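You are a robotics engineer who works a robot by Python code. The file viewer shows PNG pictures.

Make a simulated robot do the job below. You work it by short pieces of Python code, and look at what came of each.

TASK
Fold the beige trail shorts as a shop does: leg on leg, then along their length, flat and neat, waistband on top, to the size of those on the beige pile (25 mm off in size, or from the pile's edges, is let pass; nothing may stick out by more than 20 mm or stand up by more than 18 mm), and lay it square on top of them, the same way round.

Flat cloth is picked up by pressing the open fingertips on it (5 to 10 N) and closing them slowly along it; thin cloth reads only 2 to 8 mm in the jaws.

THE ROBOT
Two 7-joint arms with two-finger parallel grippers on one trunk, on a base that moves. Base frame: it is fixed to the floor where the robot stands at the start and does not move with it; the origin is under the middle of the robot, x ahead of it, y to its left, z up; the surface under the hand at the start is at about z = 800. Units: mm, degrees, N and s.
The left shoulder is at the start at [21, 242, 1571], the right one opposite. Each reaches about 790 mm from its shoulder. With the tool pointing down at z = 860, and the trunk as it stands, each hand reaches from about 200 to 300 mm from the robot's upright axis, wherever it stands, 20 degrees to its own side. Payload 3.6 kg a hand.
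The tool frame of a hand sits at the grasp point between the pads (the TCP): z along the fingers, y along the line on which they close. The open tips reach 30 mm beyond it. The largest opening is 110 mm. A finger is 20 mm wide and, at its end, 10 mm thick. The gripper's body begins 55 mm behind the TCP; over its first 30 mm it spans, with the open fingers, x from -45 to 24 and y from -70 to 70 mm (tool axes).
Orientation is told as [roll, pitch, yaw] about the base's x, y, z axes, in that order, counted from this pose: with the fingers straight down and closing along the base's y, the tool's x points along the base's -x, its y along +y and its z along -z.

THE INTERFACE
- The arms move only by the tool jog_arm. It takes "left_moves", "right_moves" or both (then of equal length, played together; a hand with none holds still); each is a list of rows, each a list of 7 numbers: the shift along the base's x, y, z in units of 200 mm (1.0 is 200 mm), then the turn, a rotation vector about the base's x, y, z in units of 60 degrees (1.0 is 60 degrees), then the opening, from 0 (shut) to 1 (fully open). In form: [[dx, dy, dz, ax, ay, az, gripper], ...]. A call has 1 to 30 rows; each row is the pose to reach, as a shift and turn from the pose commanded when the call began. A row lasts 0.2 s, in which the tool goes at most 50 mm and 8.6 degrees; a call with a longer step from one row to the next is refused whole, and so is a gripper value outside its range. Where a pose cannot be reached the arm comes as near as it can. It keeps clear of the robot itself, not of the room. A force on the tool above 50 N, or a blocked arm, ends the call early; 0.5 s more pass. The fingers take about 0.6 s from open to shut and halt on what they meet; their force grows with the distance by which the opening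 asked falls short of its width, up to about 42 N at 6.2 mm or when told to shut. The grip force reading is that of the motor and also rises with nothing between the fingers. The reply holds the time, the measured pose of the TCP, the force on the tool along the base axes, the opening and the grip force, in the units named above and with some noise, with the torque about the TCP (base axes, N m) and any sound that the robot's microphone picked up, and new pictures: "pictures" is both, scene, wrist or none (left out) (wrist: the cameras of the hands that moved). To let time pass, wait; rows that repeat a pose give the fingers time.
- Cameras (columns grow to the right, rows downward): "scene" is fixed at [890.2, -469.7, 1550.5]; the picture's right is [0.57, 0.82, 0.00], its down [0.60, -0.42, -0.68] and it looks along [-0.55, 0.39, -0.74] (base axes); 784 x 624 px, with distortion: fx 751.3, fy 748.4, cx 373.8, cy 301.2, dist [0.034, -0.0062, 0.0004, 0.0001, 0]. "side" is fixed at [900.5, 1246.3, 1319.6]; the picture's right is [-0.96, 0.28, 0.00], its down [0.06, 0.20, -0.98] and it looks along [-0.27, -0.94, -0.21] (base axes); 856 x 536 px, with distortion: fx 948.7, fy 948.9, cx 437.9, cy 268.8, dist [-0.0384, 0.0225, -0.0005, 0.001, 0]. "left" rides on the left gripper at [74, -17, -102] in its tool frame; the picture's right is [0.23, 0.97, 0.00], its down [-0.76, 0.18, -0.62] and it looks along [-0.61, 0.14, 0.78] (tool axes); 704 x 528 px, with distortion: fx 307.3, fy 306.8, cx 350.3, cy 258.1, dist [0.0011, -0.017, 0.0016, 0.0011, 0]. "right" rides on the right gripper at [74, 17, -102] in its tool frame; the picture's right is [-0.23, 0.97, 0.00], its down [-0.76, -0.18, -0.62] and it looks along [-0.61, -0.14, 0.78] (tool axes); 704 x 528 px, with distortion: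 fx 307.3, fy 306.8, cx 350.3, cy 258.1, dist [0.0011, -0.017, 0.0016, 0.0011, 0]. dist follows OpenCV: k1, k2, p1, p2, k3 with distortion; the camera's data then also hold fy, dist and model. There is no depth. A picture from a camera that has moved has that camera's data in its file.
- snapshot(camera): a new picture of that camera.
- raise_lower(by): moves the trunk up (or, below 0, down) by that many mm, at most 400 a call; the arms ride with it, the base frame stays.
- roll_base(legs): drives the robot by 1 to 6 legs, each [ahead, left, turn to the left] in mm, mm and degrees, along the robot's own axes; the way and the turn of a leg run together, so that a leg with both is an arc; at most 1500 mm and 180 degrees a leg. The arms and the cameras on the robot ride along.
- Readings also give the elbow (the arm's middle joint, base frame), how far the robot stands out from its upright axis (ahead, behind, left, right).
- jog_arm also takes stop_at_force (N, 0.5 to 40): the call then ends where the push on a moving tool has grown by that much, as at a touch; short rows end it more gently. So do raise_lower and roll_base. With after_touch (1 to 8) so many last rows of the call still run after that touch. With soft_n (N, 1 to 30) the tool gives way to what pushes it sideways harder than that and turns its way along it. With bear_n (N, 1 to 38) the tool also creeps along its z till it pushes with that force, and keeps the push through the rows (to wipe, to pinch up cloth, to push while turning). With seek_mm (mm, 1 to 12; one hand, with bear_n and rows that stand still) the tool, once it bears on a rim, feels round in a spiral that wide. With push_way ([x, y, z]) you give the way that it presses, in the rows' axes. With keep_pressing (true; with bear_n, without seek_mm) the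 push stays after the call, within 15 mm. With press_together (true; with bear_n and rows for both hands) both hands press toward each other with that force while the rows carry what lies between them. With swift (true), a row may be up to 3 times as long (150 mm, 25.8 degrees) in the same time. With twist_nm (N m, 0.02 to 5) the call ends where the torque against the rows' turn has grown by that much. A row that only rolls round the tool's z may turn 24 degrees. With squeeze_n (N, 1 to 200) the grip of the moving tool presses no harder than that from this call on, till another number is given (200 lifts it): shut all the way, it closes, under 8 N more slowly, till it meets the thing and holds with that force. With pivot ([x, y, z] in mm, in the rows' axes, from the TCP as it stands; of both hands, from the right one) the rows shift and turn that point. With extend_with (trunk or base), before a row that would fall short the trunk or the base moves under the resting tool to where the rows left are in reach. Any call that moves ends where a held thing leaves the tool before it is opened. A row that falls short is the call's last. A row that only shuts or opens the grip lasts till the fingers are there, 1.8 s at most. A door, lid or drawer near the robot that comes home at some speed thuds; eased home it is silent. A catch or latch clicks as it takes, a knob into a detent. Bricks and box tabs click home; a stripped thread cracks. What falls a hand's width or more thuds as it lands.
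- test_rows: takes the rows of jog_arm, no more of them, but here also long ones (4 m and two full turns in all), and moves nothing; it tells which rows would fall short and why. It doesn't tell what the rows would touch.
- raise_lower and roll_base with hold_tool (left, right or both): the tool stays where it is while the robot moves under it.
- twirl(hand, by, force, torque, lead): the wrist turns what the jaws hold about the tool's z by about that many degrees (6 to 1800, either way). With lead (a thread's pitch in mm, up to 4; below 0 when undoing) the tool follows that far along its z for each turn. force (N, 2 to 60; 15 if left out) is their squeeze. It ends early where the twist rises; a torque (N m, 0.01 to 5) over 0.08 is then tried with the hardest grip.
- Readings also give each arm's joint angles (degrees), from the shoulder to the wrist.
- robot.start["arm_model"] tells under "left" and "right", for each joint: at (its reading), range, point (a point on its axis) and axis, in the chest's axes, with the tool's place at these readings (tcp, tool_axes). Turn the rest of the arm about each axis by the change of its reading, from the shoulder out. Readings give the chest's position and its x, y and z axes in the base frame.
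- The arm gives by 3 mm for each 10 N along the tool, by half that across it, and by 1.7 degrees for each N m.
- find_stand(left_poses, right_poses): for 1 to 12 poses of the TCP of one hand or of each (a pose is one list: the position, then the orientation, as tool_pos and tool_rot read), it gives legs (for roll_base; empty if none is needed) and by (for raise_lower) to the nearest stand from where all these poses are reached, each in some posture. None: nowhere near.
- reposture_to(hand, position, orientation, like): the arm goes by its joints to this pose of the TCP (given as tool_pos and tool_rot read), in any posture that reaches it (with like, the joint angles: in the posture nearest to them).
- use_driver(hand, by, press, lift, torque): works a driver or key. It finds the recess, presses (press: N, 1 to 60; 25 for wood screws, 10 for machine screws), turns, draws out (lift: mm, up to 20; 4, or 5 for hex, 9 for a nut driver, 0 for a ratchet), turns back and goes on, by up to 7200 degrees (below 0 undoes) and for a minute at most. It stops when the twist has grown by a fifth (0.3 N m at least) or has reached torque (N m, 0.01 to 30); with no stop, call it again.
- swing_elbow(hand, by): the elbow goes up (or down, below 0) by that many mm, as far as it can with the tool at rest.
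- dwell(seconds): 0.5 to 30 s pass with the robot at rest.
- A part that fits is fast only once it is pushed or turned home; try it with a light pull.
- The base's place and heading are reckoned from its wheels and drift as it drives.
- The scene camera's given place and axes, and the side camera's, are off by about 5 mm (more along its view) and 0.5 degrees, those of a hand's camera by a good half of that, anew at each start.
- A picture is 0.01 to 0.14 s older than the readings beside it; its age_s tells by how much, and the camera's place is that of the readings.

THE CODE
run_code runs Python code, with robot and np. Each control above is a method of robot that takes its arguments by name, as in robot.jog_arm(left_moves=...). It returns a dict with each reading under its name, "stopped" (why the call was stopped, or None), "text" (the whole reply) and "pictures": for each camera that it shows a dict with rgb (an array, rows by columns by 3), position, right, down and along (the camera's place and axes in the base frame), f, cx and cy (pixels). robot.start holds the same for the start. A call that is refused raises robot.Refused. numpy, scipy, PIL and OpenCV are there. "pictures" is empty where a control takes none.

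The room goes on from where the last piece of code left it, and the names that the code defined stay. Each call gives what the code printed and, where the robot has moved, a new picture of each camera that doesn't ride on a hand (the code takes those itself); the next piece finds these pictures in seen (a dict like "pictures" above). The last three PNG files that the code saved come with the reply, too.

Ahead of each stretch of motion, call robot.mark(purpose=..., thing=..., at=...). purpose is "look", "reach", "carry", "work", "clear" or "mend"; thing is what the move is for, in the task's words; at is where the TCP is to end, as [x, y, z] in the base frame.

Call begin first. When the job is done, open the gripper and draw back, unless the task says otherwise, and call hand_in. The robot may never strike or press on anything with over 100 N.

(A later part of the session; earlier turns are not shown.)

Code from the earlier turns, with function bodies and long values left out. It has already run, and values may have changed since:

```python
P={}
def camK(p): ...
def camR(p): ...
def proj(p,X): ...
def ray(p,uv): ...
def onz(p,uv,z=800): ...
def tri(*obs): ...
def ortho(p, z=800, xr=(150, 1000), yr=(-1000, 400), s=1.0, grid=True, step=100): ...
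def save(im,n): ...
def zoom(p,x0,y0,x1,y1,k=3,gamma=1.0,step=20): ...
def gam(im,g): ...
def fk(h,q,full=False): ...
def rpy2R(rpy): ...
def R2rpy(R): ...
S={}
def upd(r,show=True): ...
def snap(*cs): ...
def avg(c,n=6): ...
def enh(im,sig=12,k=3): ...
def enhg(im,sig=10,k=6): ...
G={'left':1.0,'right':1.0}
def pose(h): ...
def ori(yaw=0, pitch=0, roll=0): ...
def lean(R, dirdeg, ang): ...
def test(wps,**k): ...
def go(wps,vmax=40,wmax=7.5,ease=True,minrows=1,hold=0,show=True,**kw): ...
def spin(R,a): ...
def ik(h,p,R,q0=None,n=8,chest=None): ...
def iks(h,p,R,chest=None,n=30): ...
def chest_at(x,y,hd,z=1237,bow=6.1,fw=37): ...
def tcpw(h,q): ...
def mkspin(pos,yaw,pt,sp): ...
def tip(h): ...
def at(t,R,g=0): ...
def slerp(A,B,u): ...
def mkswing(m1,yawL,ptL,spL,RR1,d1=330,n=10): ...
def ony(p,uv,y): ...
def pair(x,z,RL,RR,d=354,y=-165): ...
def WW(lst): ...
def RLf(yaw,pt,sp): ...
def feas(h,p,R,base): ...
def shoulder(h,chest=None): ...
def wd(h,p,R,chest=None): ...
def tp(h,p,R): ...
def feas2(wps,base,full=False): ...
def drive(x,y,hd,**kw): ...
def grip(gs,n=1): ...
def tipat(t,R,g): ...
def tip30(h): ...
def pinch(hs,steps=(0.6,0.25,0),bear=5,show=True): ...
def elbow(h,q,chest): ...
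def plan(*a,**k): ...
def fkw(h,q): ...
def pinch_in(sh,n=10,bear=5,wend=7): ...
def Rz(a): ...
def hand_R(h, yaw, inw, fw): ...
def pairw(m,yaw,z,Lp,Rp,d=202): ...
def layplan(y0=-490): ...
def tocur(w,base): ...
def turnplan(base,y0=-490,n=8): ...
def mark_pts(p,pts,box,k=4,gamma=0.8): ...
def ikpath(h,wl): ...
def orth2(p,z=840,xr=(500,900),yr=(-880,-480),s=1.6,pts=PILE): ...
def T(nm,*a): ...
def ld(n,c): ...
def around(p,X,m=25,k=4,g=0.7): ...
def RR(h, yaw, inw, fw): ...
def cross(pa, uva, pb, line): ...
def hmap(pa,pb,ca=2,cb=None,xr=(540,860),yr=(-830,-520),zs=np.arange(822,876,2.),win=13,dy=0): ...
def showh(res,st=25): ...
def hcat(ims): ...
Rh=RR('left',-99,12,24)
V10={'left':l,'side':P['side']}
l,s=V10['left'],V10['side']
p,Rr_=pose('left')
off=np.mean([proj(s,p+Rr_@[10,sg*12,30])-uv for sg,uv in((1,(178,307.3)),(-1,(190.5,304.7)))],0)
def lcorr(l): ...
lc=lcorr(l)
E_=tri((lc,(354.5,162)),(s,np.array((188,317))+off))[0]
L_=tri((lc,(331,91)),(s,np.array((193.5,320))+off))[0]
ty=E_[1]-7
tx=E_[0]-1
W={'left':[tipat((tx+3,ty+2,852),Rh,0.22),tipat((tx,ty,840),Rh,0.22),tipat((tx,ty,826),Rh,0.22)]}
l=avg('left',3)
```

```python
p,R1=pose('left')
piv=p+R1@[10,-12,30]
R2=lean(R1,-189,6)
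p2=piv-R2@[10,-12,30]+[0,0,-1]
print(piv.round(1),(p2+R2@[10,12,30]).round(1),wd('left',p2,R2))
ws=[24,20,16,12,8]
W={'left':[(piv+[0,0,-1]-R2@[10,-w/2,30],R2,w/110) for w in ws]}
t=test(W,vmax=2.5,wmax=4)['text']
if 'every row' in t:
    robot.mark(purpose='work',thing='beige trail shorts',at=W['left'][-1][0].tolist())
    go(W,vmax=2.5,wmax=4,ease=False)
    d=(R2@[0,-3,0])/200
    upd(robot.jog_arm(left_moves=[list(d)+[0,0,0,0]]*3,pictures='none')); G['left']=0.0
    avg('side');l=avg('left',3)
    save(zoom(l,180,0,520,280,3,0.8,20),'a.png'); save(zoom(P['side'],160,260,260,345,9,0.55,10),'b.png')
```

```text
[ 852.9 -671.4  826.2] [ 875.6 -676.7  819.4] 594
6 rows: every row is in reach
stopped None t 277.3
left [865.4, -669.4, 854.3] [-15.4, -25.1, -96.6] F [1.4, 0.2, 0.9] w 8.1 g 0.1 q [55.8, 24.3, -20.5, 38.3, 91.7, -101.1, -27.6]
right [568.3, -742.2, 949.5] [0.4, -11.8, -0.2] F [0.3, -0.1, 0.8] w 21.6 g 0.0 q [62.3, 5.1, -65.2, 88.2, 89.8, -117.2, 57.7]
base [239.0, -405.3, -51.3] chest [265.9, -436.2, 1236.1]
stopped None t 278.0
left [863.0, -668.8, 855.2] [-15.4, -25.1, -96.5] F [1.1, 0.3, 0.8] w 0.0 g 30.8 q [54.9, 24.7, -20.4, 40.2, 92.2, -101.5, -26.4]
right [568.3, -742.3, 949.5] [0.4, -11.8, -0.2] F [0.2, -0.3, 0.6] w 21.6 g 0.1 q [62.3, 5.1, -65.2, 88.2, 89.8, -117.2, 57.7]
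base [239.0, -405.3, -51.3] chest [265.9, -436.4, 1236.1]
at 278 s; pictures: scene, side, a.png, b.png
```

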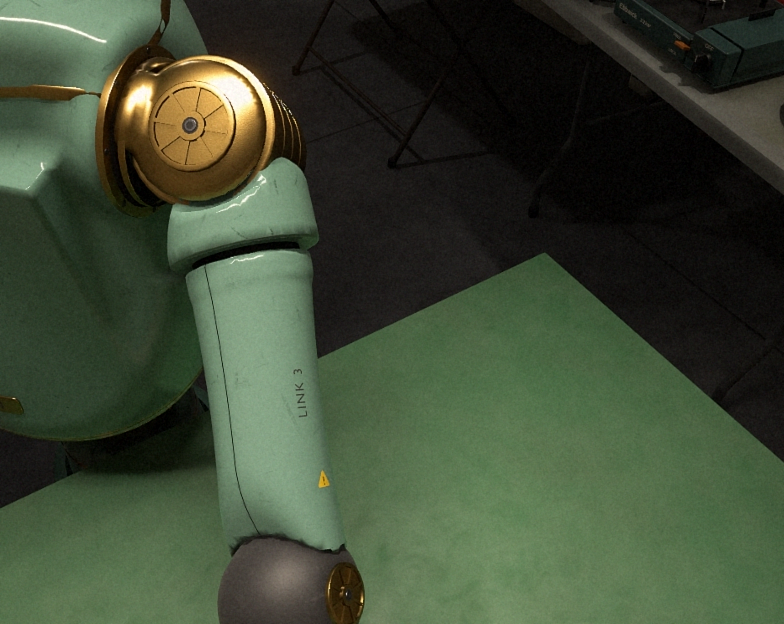

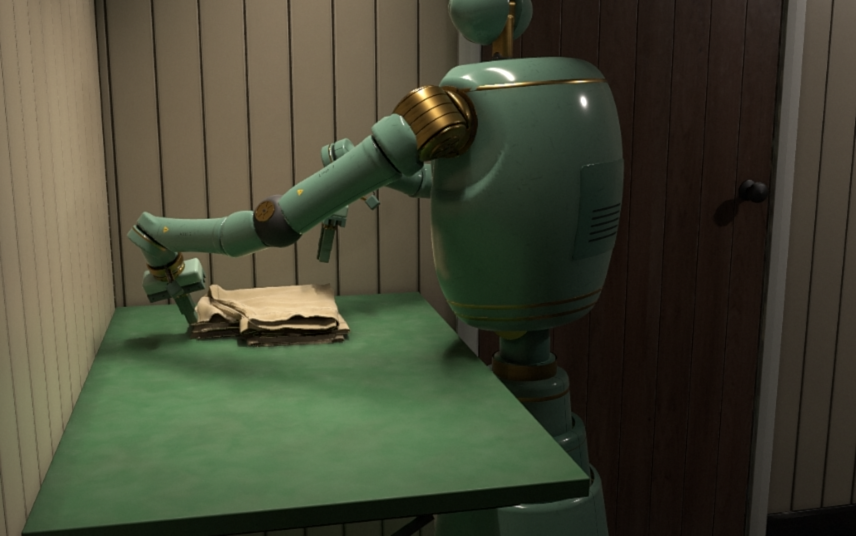

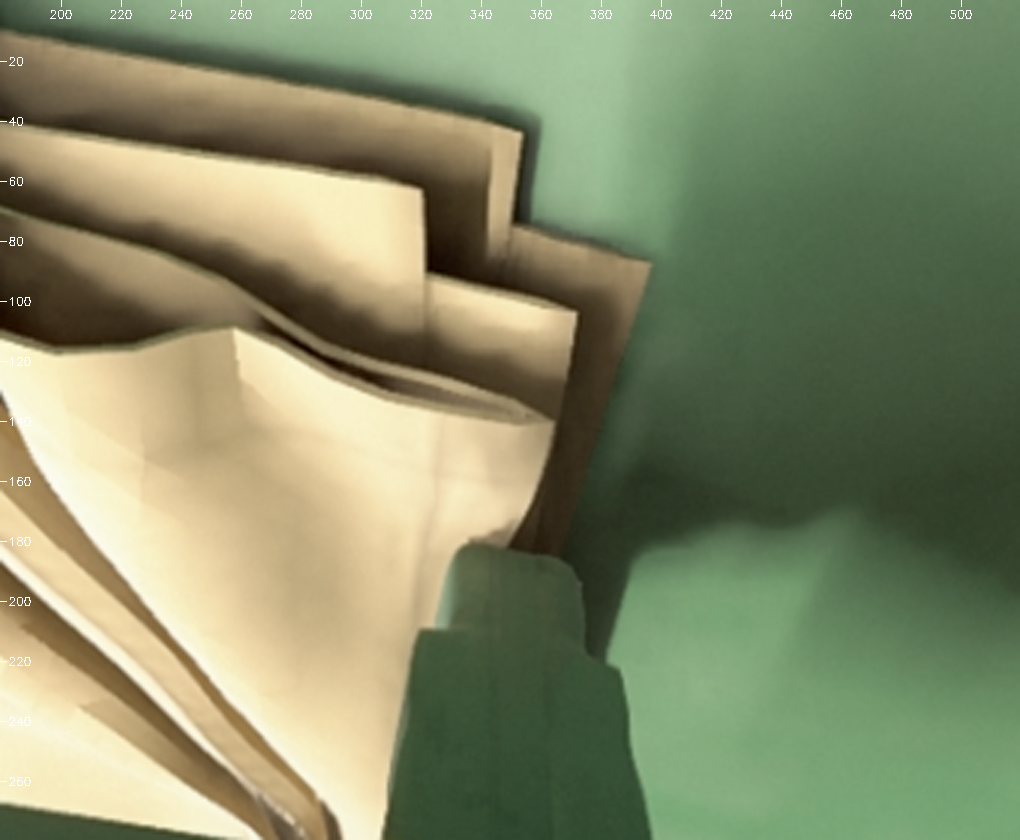

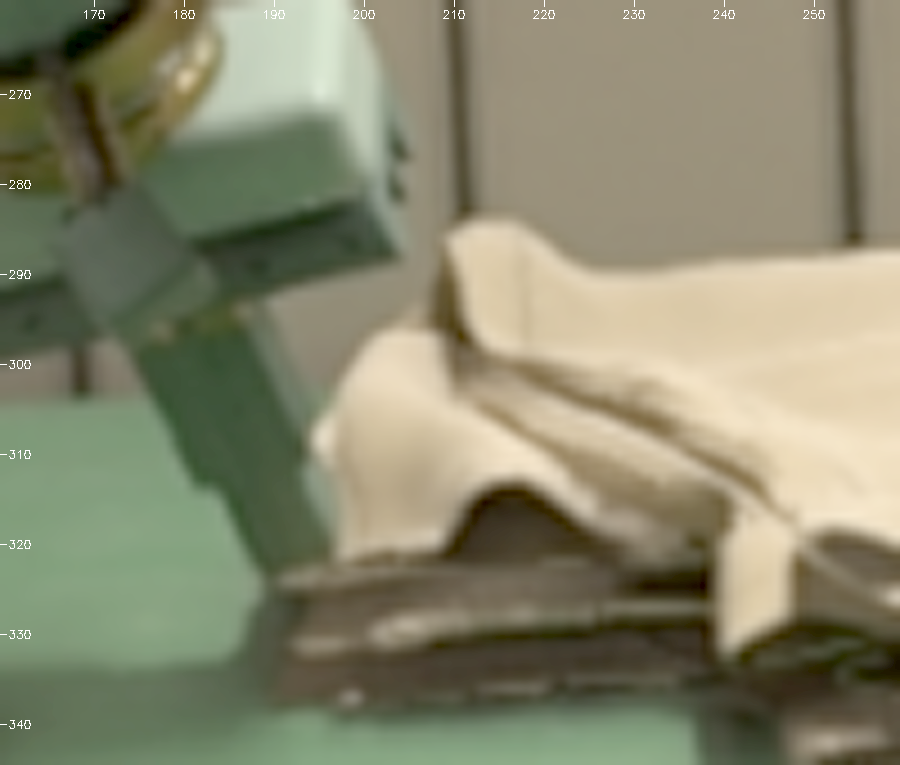

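```python
robot.mark(purpose='mend',thing='beige trail shorts',at=[875,-678,875])
p,R2=pose('left')
W={'left':[(piv+[1,0,8]-R2@[10,-8,30],R2,0.15),(piv+[-2,-6,22]-R2@[10,-15,30],R2,30/110)]}
assert 'every row' in test(W,vmax=8)['text']
go(W,vmax=8)
avg('side');l=avg('left',3)
save(zoom(l,180,0,520,280,3,0.8,20),'a.png'); save(zoom(P['side'],160,260,260,345,9,0.55,10),'b.png')
```

```text
4 rows: every row is in reach
stopped None t 279.2
left [873.0, -677.6, 875.1] [-15.2, -25.3, -96.8] F [1.0, 0.4, 0.1] w 30.0 g 0.0 q [59.3, 23.8, -20.6, 35.7, 92.0, -102.9, -27.0]
right [568.3, -742.2, 949.5] [0.4, -11.8, -0.2] F [0.3, -0.2, 0.7] w 21.6 g 0.0 q [62.3, 5.1, -65.2, 88.2, 89.8, -117.2, 57.7]
base [239.0, -405.3, -51.3] chest [265.9, -436.3, 1236.1]
at 279 s; pictures: scene, side, a.png, b.png
```

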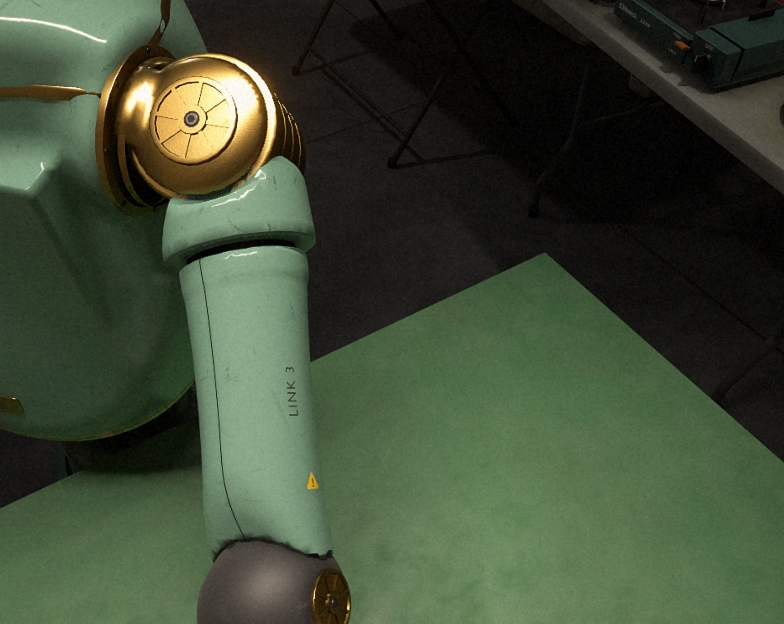

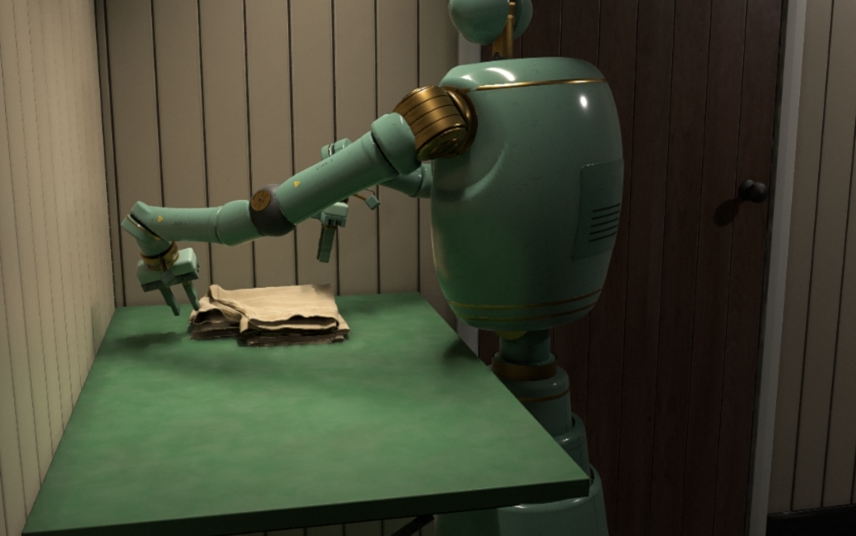

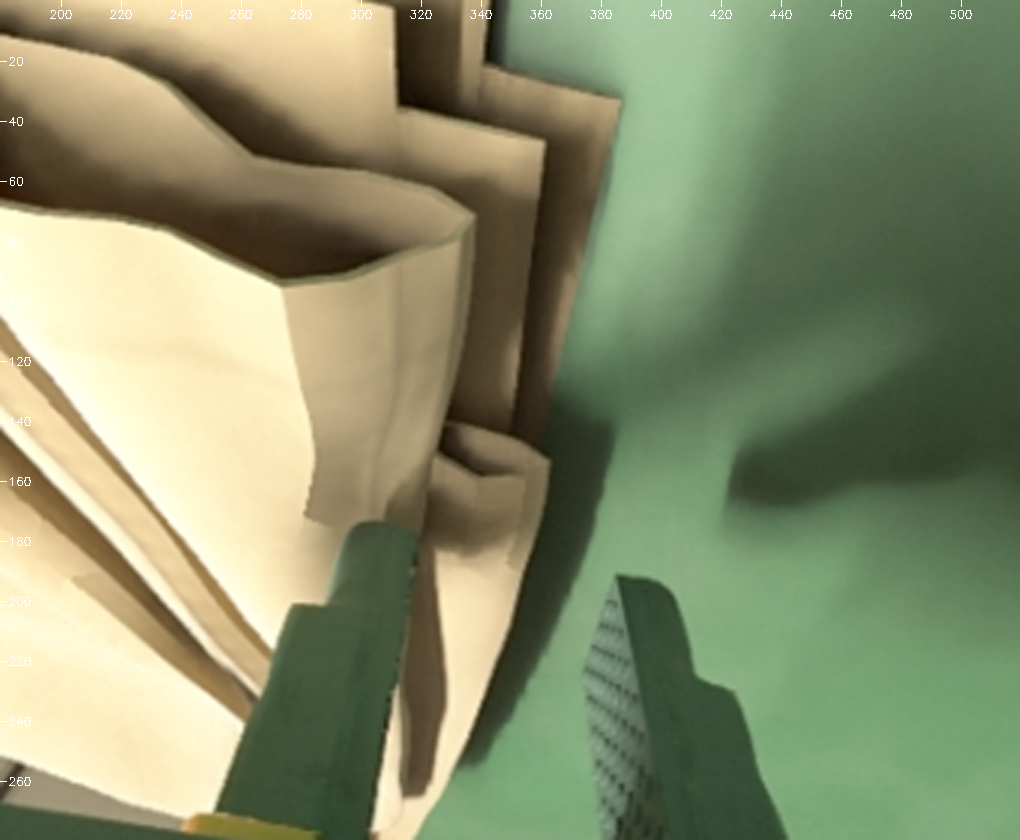

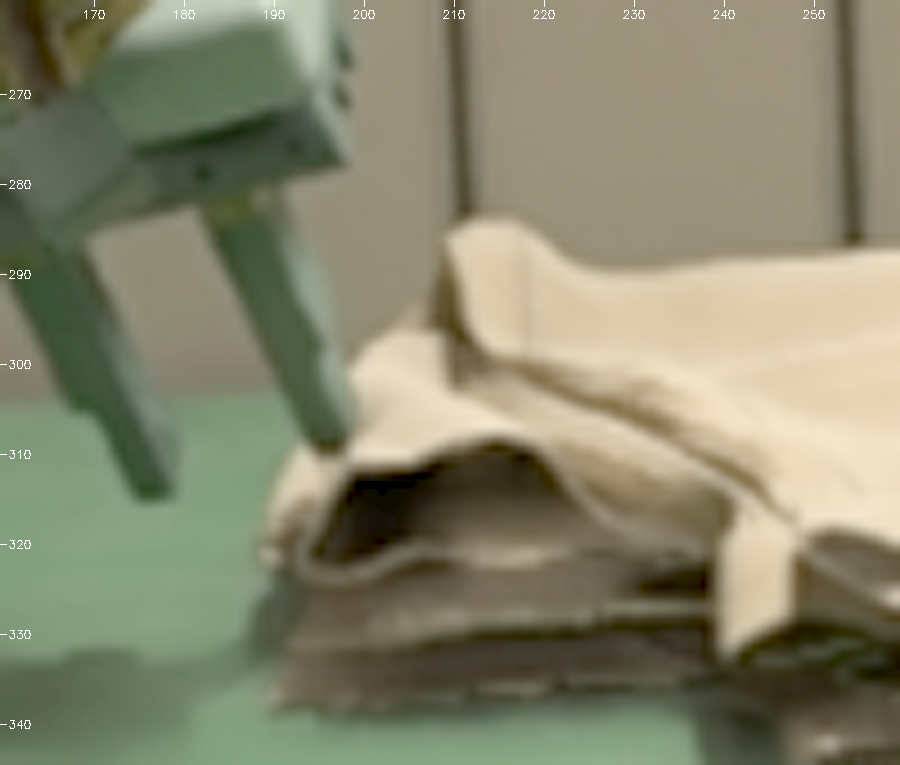

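```python
pv=np.array([832,-688,0.]); wo=44
def Lp(x,w): return (np.array(x,float)-R2@[10,-w/2,30],R2,w/110)
Rf=RR('right',-85,5,16)
Wl=[Lp((848,-680,868),36),Lp((835,-686,870),wo),Lp((832,-688,845),wo),Lp((832,-688,836),wo)]
Wr=[((575,-780,950),RR('right',-35,8,8),0.3),tipat((596,-838,885),RR('right',-75,6,14),0.42),tipat((597,-846,850),Rf,0.42),tipat((597,-844,833),Rf,0.42)]
test({'left':Wl,'right':Wr},vmax=25); ikpath('right',Wr+[tipat((597,-798,833),Rf,0.42)]); print([wd('left',*w[:2]) for w in Wl])
for sg in(1,-1): print((Wr[-1][0]+Rf@[10,sg*23,30]).round(),(Wr[-1][0]+Rf@[10,sg*33,30]).round())
```

```text
16 rows: every row is in reach
right [ 575 -780  950] 0.0 [  66.    3.  -67.   81.   87. -122.   91.] [ 271. -812. 1087.] 493
right [ 593. -831.  914.] 0.0 [  65.   -1.  -66.   66.   74. -113.  117.] [ 285. -795. 1084.] 536
right [ 595. -838.  879.] 0.0 [  63.   -3.  -68.   59.   67. -106.  122.] [ 290. -783. 1074.] 551
right [ 595. -836.  862.] 0.0 [  62.   -4.  -69.   57.   65. -102.  121.] [ 292. -776. 1070.] 556
right [ 595. -790.  862.] 0.0 [  60.   -5.  -70.   63.   66. -108.  129.] [ 292. -767. 1061.] 543
[586, 582, 589, 592]
[ 619. -832.  831.] [ 629. -831.  832.]
[ 573. -837.  829.] [ 563. -838.  829.]
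at 279 s; pictures: scene, side
```

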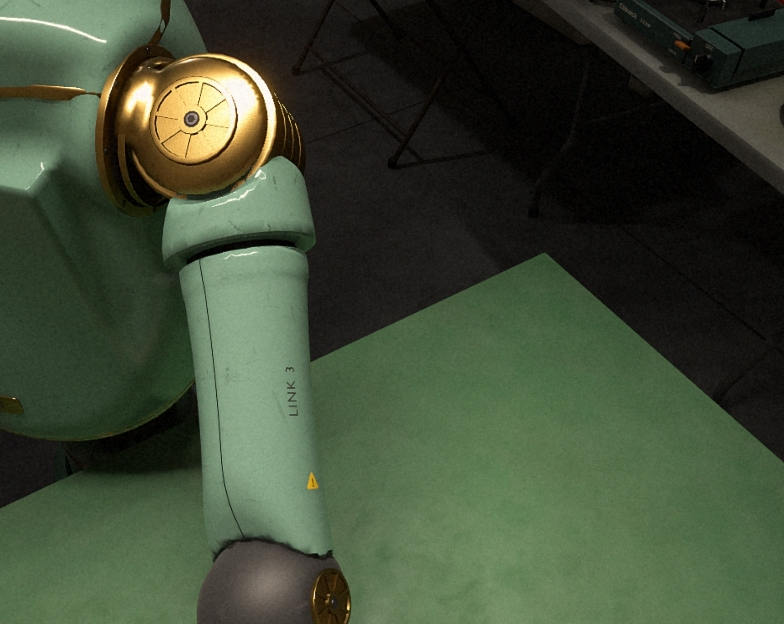

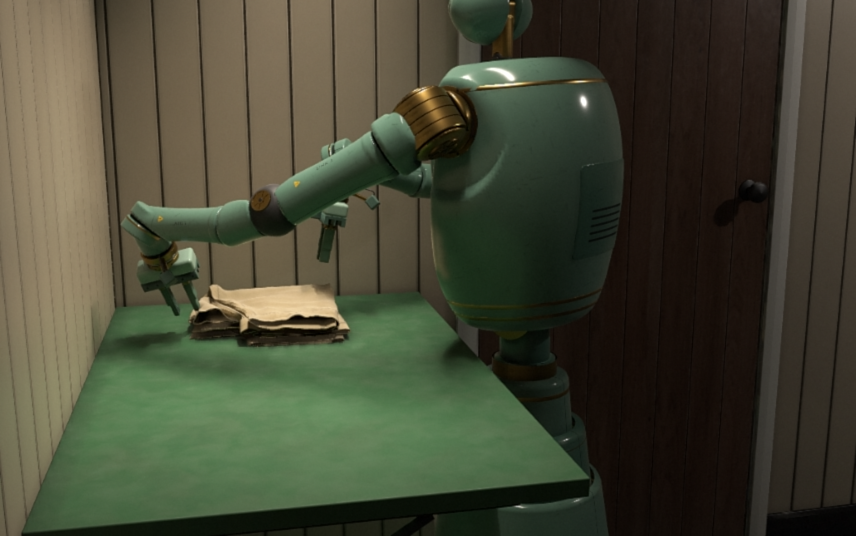

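```python
Rf=RR('right',-92,4,15)
Wr=[((575,-780,950),RR('right',-38,8,8),0.3),tipat((596,-838,885),RR('right',-80,5,14),0.42),tipat((597,-847,850),Rf,0.42),tipat((597,-845,832),Rf,0.42)]
W={'left':Wl,'right':Wr}
assert 'every row' in test(W,vmax=25)['text']
robot.mark(purpose='reach',thing='beige trail shorts',at=Wl[-1][0].tolist())
go(W,vmax=25); print(S['right_elbow'])
upd(robot.jog_arm(left_moves=[[0,0,0,0,0,0,wo/110]]*3,bear_n=4,pictures='none'))
p,Rr_=pose('left'); print((p+Rr_@[10,-wo/2,30]).round(1),(p+Rr_@[10,wo/2,30]).round(1))
avg('side');l=avg('left',3);r=avg('right',3)
save(zoom(l,180,0,520,280,3,0.8,20),'a.png'); save(zoom(P['side'],160,260,360,350,6,0.55,10),'b.png'); save(zoom(r,100,0,704,300,2,0.8,20),'c.png')
```

```text
18 rows: every row is in reach
stopped None t 283.5
left [861.4, -691.8, 861.1] [-15.3, -25.2, -96.6] F [0.9, 0.4, 0.3] w 44.1 g 0.0 q [59.6, 21.4, -21.1, 33.1, 89.6, -99.5, -28.7]
right [595.1, -837.1, 861.2] [3.9, -15.0, -92.1] F [0.7, -0.2, 0.0] w 45.6 g 0.1 q [62.9, -4.6, -68.6, 54.5, 66.5, -102.9, 126.8]
base [239.0, -405.3, -51.3] chest [265.9, -436.4, 1236.1]
[296.2, -776.0, 1074.1]
stopped None t 284.2
left [859.9, -691.9, 859.2] [-15.3, -25.2, -96.6] F [1.2, 0.1, 0.4] w 44.1 g 0.1 q [59.4, 21.3, -21.2, 33.2, 89.5, -99.3, -28.8]
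right [595.3, -837.1, 861.5] [3.9, -15.0, -92.2] F [0.9, -0.3, -0.1] w 45.6 g 0.0 q [62.9, -4.7, -68.6, 54.5, 66.5, -102.9, 126.9]
base [239.0, -405.3, -51.3] chest [265.9, -436.4, 1236.1]
[ 830.9 -689.3  834. ] [ 872.5 -699.1  823.5]
at 284 s; pictures: scene, side, a.png, b.png, c.png
```

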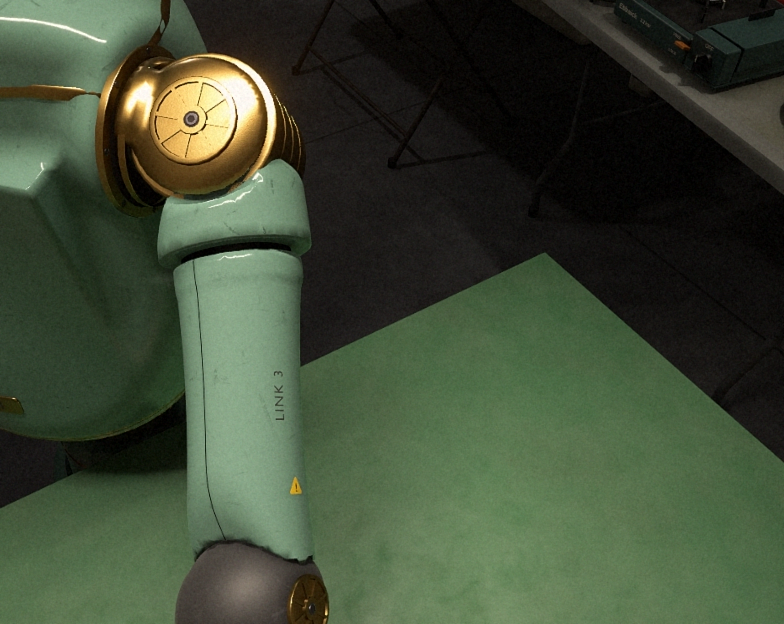

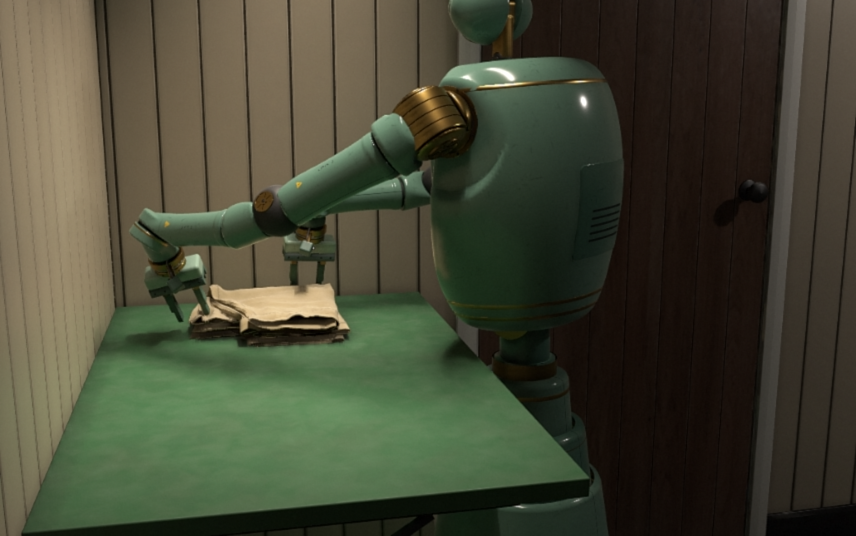

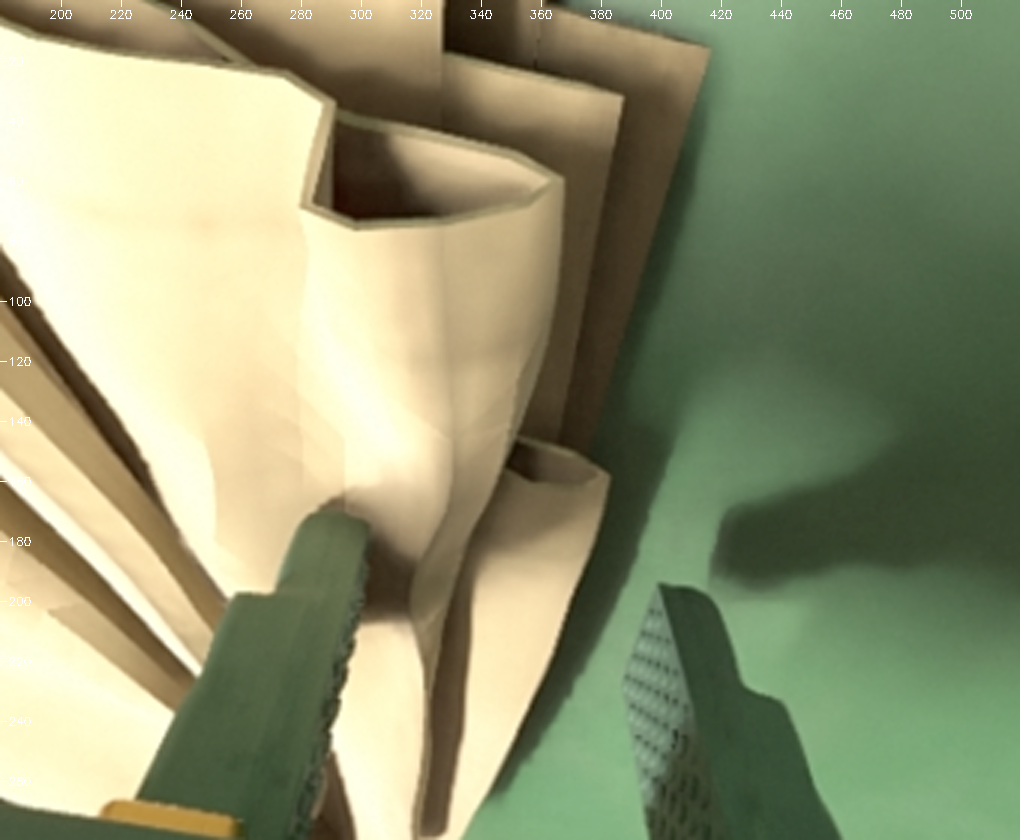

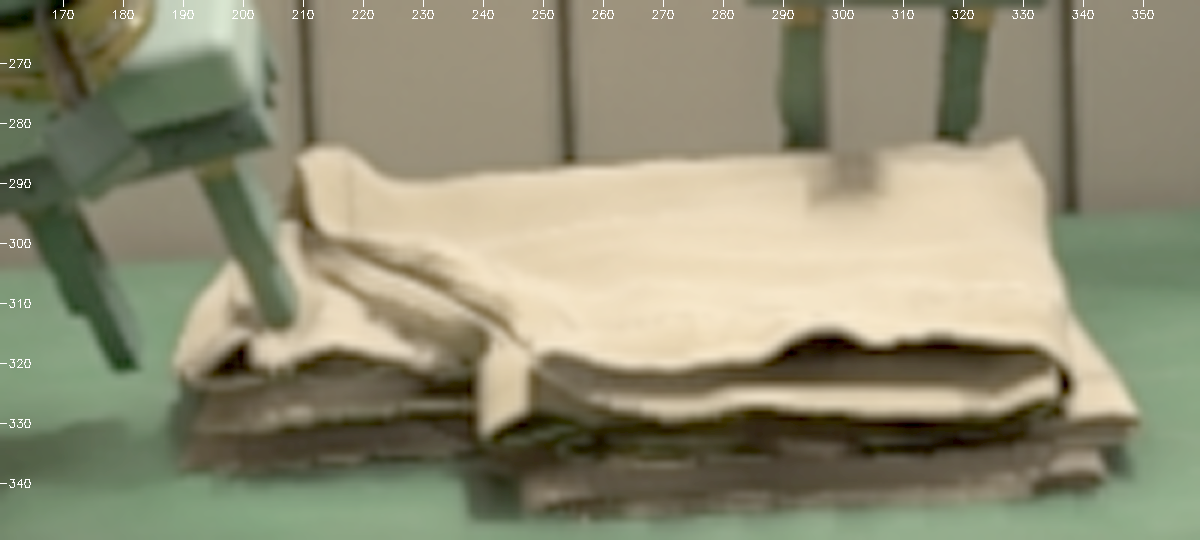

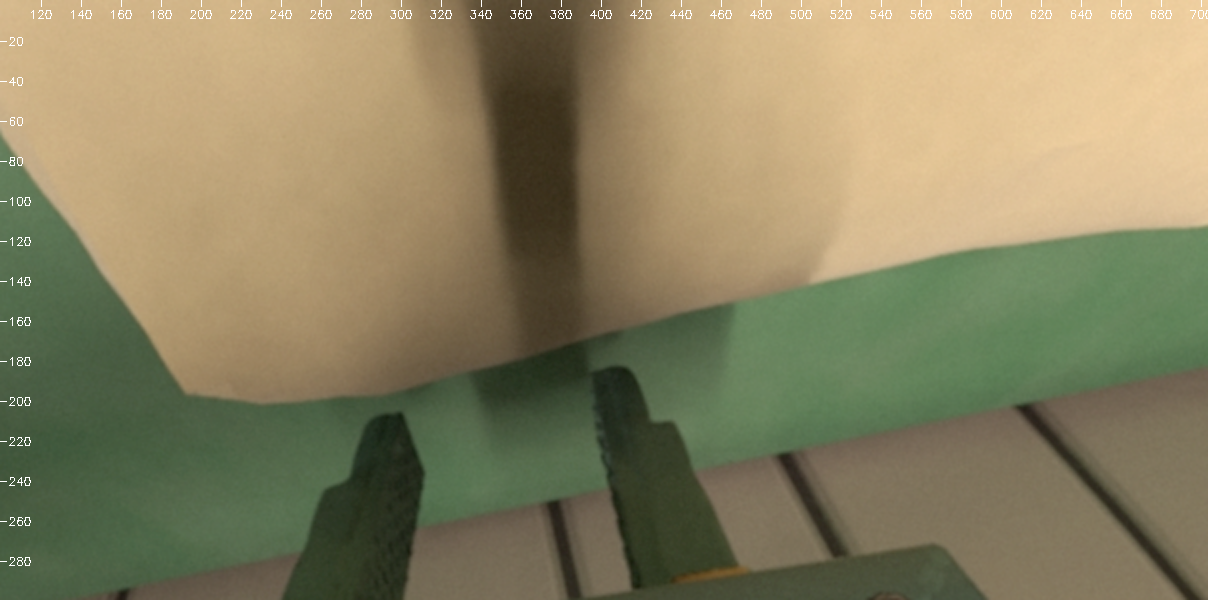

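```python
r=P['right']; print([onz(r,uv,z).round() for uv,z in[((192,196),848),((232,201),845),((300,194),840),((400,167),840),((580,124),840)]])
robot.mark(purpose='work',thing='beige trail shorts',at=[842,-688,850])
p,Rr_=pose('left')
go({'left':[(p+[0,0,-12],R2,wo/110)]},vmax=4,ease=False,stop_at_force=3)
p,Rr_=pose('left'); print((p+Rr_@[10,-wo/2,30]).round(1),(p+Rr_@[10,wo/2,30]).round(1))
snap('side');l=snap('left')[0]; a=zoom(l,180,0,520,280,2,0.8,20); sa=zoom(P['side'],160,280,240,345,8,0.55,10)
save(hcat([a,sa]),'a.png')
```

```text
[array([[ 544., -801.,  848.]]), array([[ 554., -810.,  845.]]), array([[ 579., -820.,  840.]]), array([[ 622., -820.,  840.]]), array([[ 693., -823.,  840.]])]
stopped stopped in row 3 (left hand): the force on the tool changed by as much as was asked; the commanded pose now lies on the row's line, as far along as the tool got t 285.5
left [860.0, -692.5, 851.3] [-15.4, -25.2, -96.6] F [1.2, 0.3, 2.1] w 44.1 g 0.3 q [60.5, 20.4, -21.3, 29.1, 88.4, -97.2, -31.8]
right [594.8, -836.9, 861.5] [3.9, -15.0, -92.1] F [0.8, -0.2, -0.2] w 45.6 g 0.0 q [62.8, -4.6, -68.6, 54.7, 66.5, -103.0, 126.9]
base [239.0, -405.3, -51.3] chest [265.7, -436.3, 1236.1]
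[ 830.9 -689.9  826.2] [ 872.5 -699.7  815.6]
at 286 s; pictures: scene, side, a.png
```

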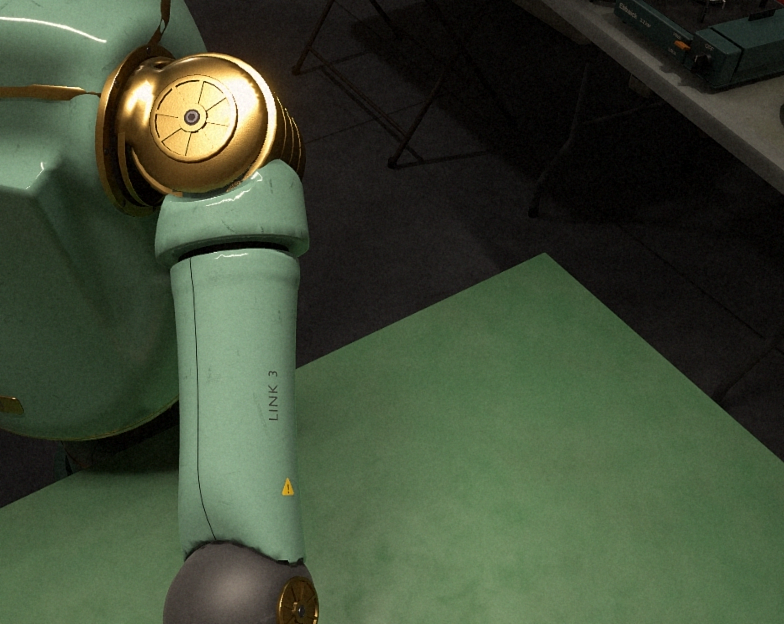

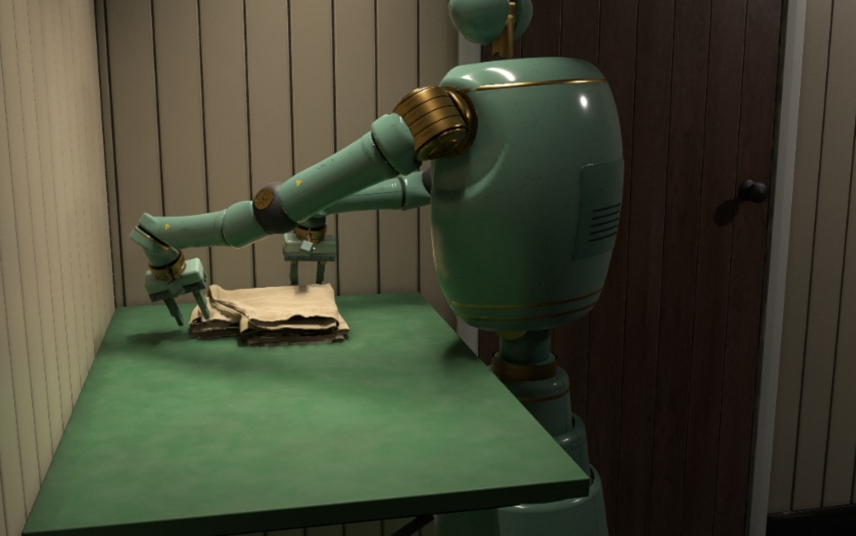

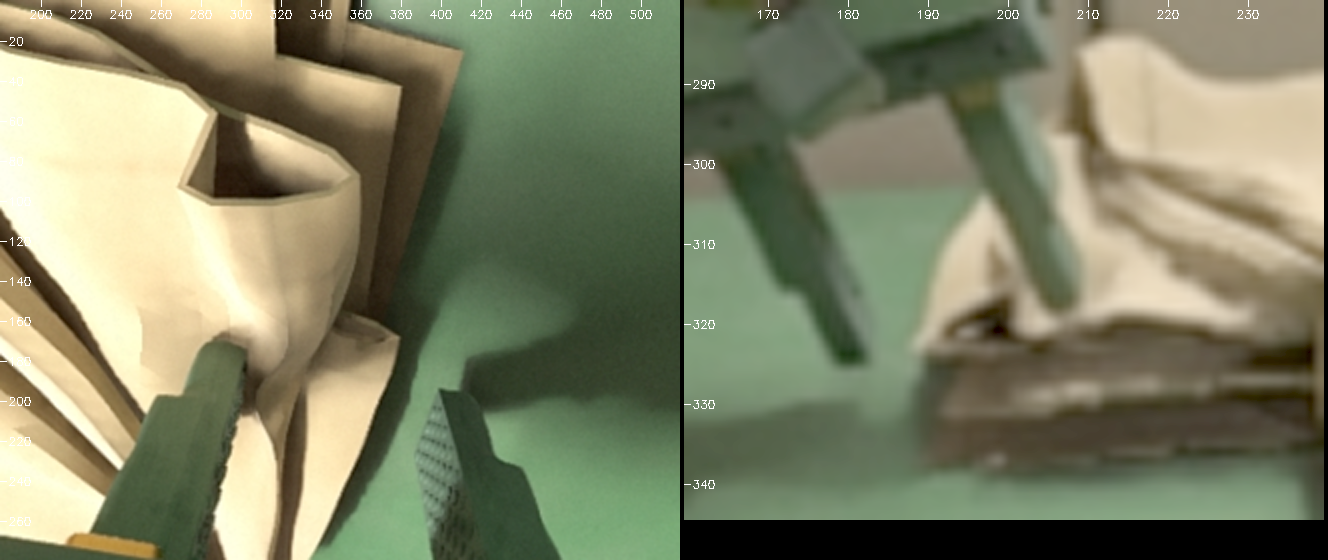

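```python
p,R2=pose('left'); piv=p+R2@[10,-wo/2,30]+[0,0,-1]
W={'left':[(piv-R2@[10,-w/2,30],R2,w/110) for w in(36,28,20,14,8)]}
go(W,vmax=2.5,ease=False,show=False)
d=(R2@[0,-1.5,0])/200
upd(robot.jog_arm(left_moves=[list(d)+[0,0,0,0]]*2,pictures='none')); G['left']=0.0
avg('side',3);l=snap('left')[0]; a=zoom(l,180,0,520,280,2,0.8,20); sa=zoom(P['side'],160,280,240,345,8,0.55,10)
save(hcat([a,sa]),'a.png')
```

```text
stopped None t 288.6
left [842.0, -688.2, 855.8] [-15.4, -25.1, -96.2] F [2.1, -0.2, 3.7] w 3.6 g 42.3 q [53.3, 22.9, -20.9, 44.6, 90.8, -101.1, -21.9]
right [594.8, -836.9, 861.5] [3.9, -15.0, -92.2] F [0.9, -0.2, -0.2] w 45.6 g 0.0 q [62.8, -4.6, -68.6, 54.6, 66.5, -103.0, 126.9]
base [239.0, -405.3, -51.3] chest [265.7, -436.2, 1236.2]
at 289 s; pictures: scene, side, a.png
```

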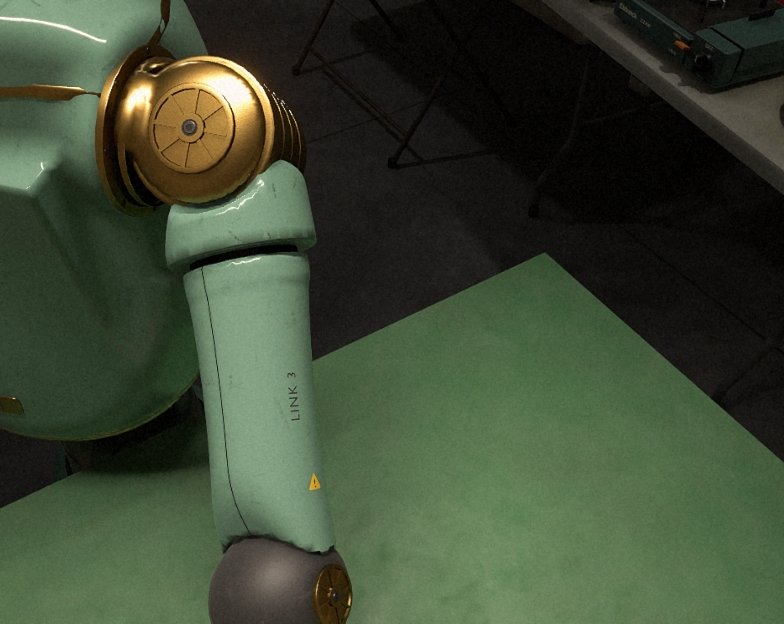

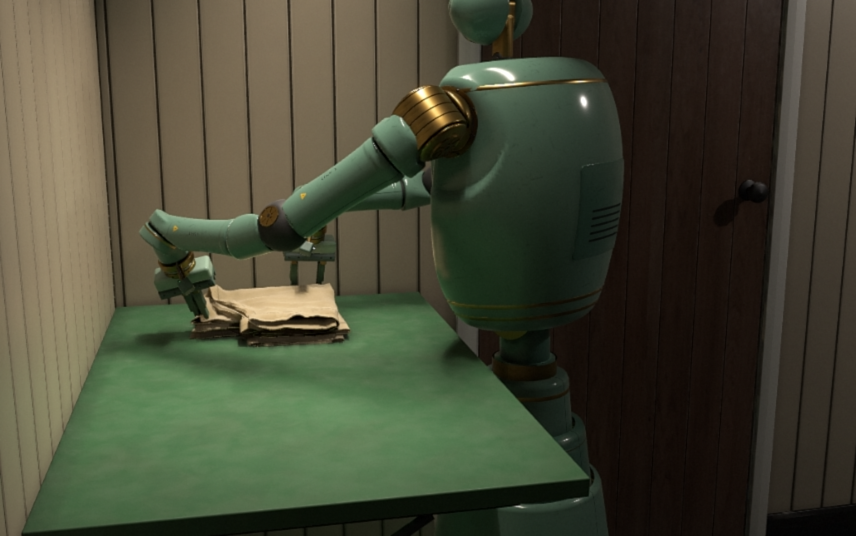

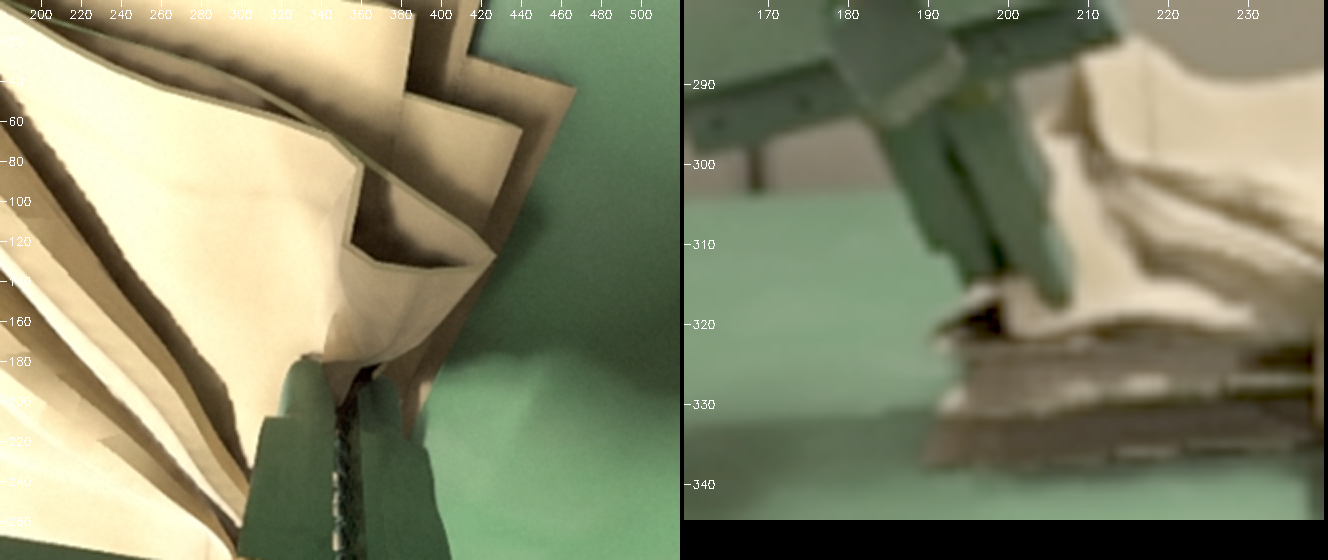

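```python
p,R2=pose('left')
W={'left':[(p+[1,2,7],R2,0),(p+[1,14,9],R2,0),(p+[0,27,9],R2,0)],
   'right':[tipat((590,-834,832),Rf,0.42),tipat((590,-821,832),Rf,0.42),tipat((590,-808,832),Rf,0.42)]}
assert 'every row' in test(W,vmax=6)['text']
robot.mark(purpose='work',thing='beige trail shorts',at=W['left'][-1][0].tolist())
s_old=P['side']; r_old=P['right']
go(W,vmax=6,stop_at_force=6)
avg('side');l=avg('left',3);r=avg('right',3)
save(zoom(l,100,0,520,280,2,0.8,20),'a.png'); save(np.vstack([zoom(s_old,170,270,360,350,6,0.55,10),zoom(P['side'],170,270,360,350,6,0.55,10)]),'b.png'); save(zoom(r,100,0,704,300,2,0.8,20),'c.png')
```

```text
8 rows: every row is in reach
stopped None t 290.9
left [841.6, -661.2, 863.5] [-15.5, -25.1, -96.1] F [1.1, -1.3, 0.6] w 3.3 g 41.5 q [48.0, 27.3, -19.5, 54.7, 94.8, -105.0, -16.8]
right [588.6, -800.9, 861.0] [4.0, -15.0, -92.2] F [1.2, -1.0, 0.0] w 45.6 g 0.2 q [59.8, -4.2, -69.3, 62.5, 67.1, -109.0, 134.8]
base [239.0, -405.3, -51.3] chest [265.8, -436.5, 1236.1]
at 291 s; pictures: scene, side, a.png, b.png, c.png
```

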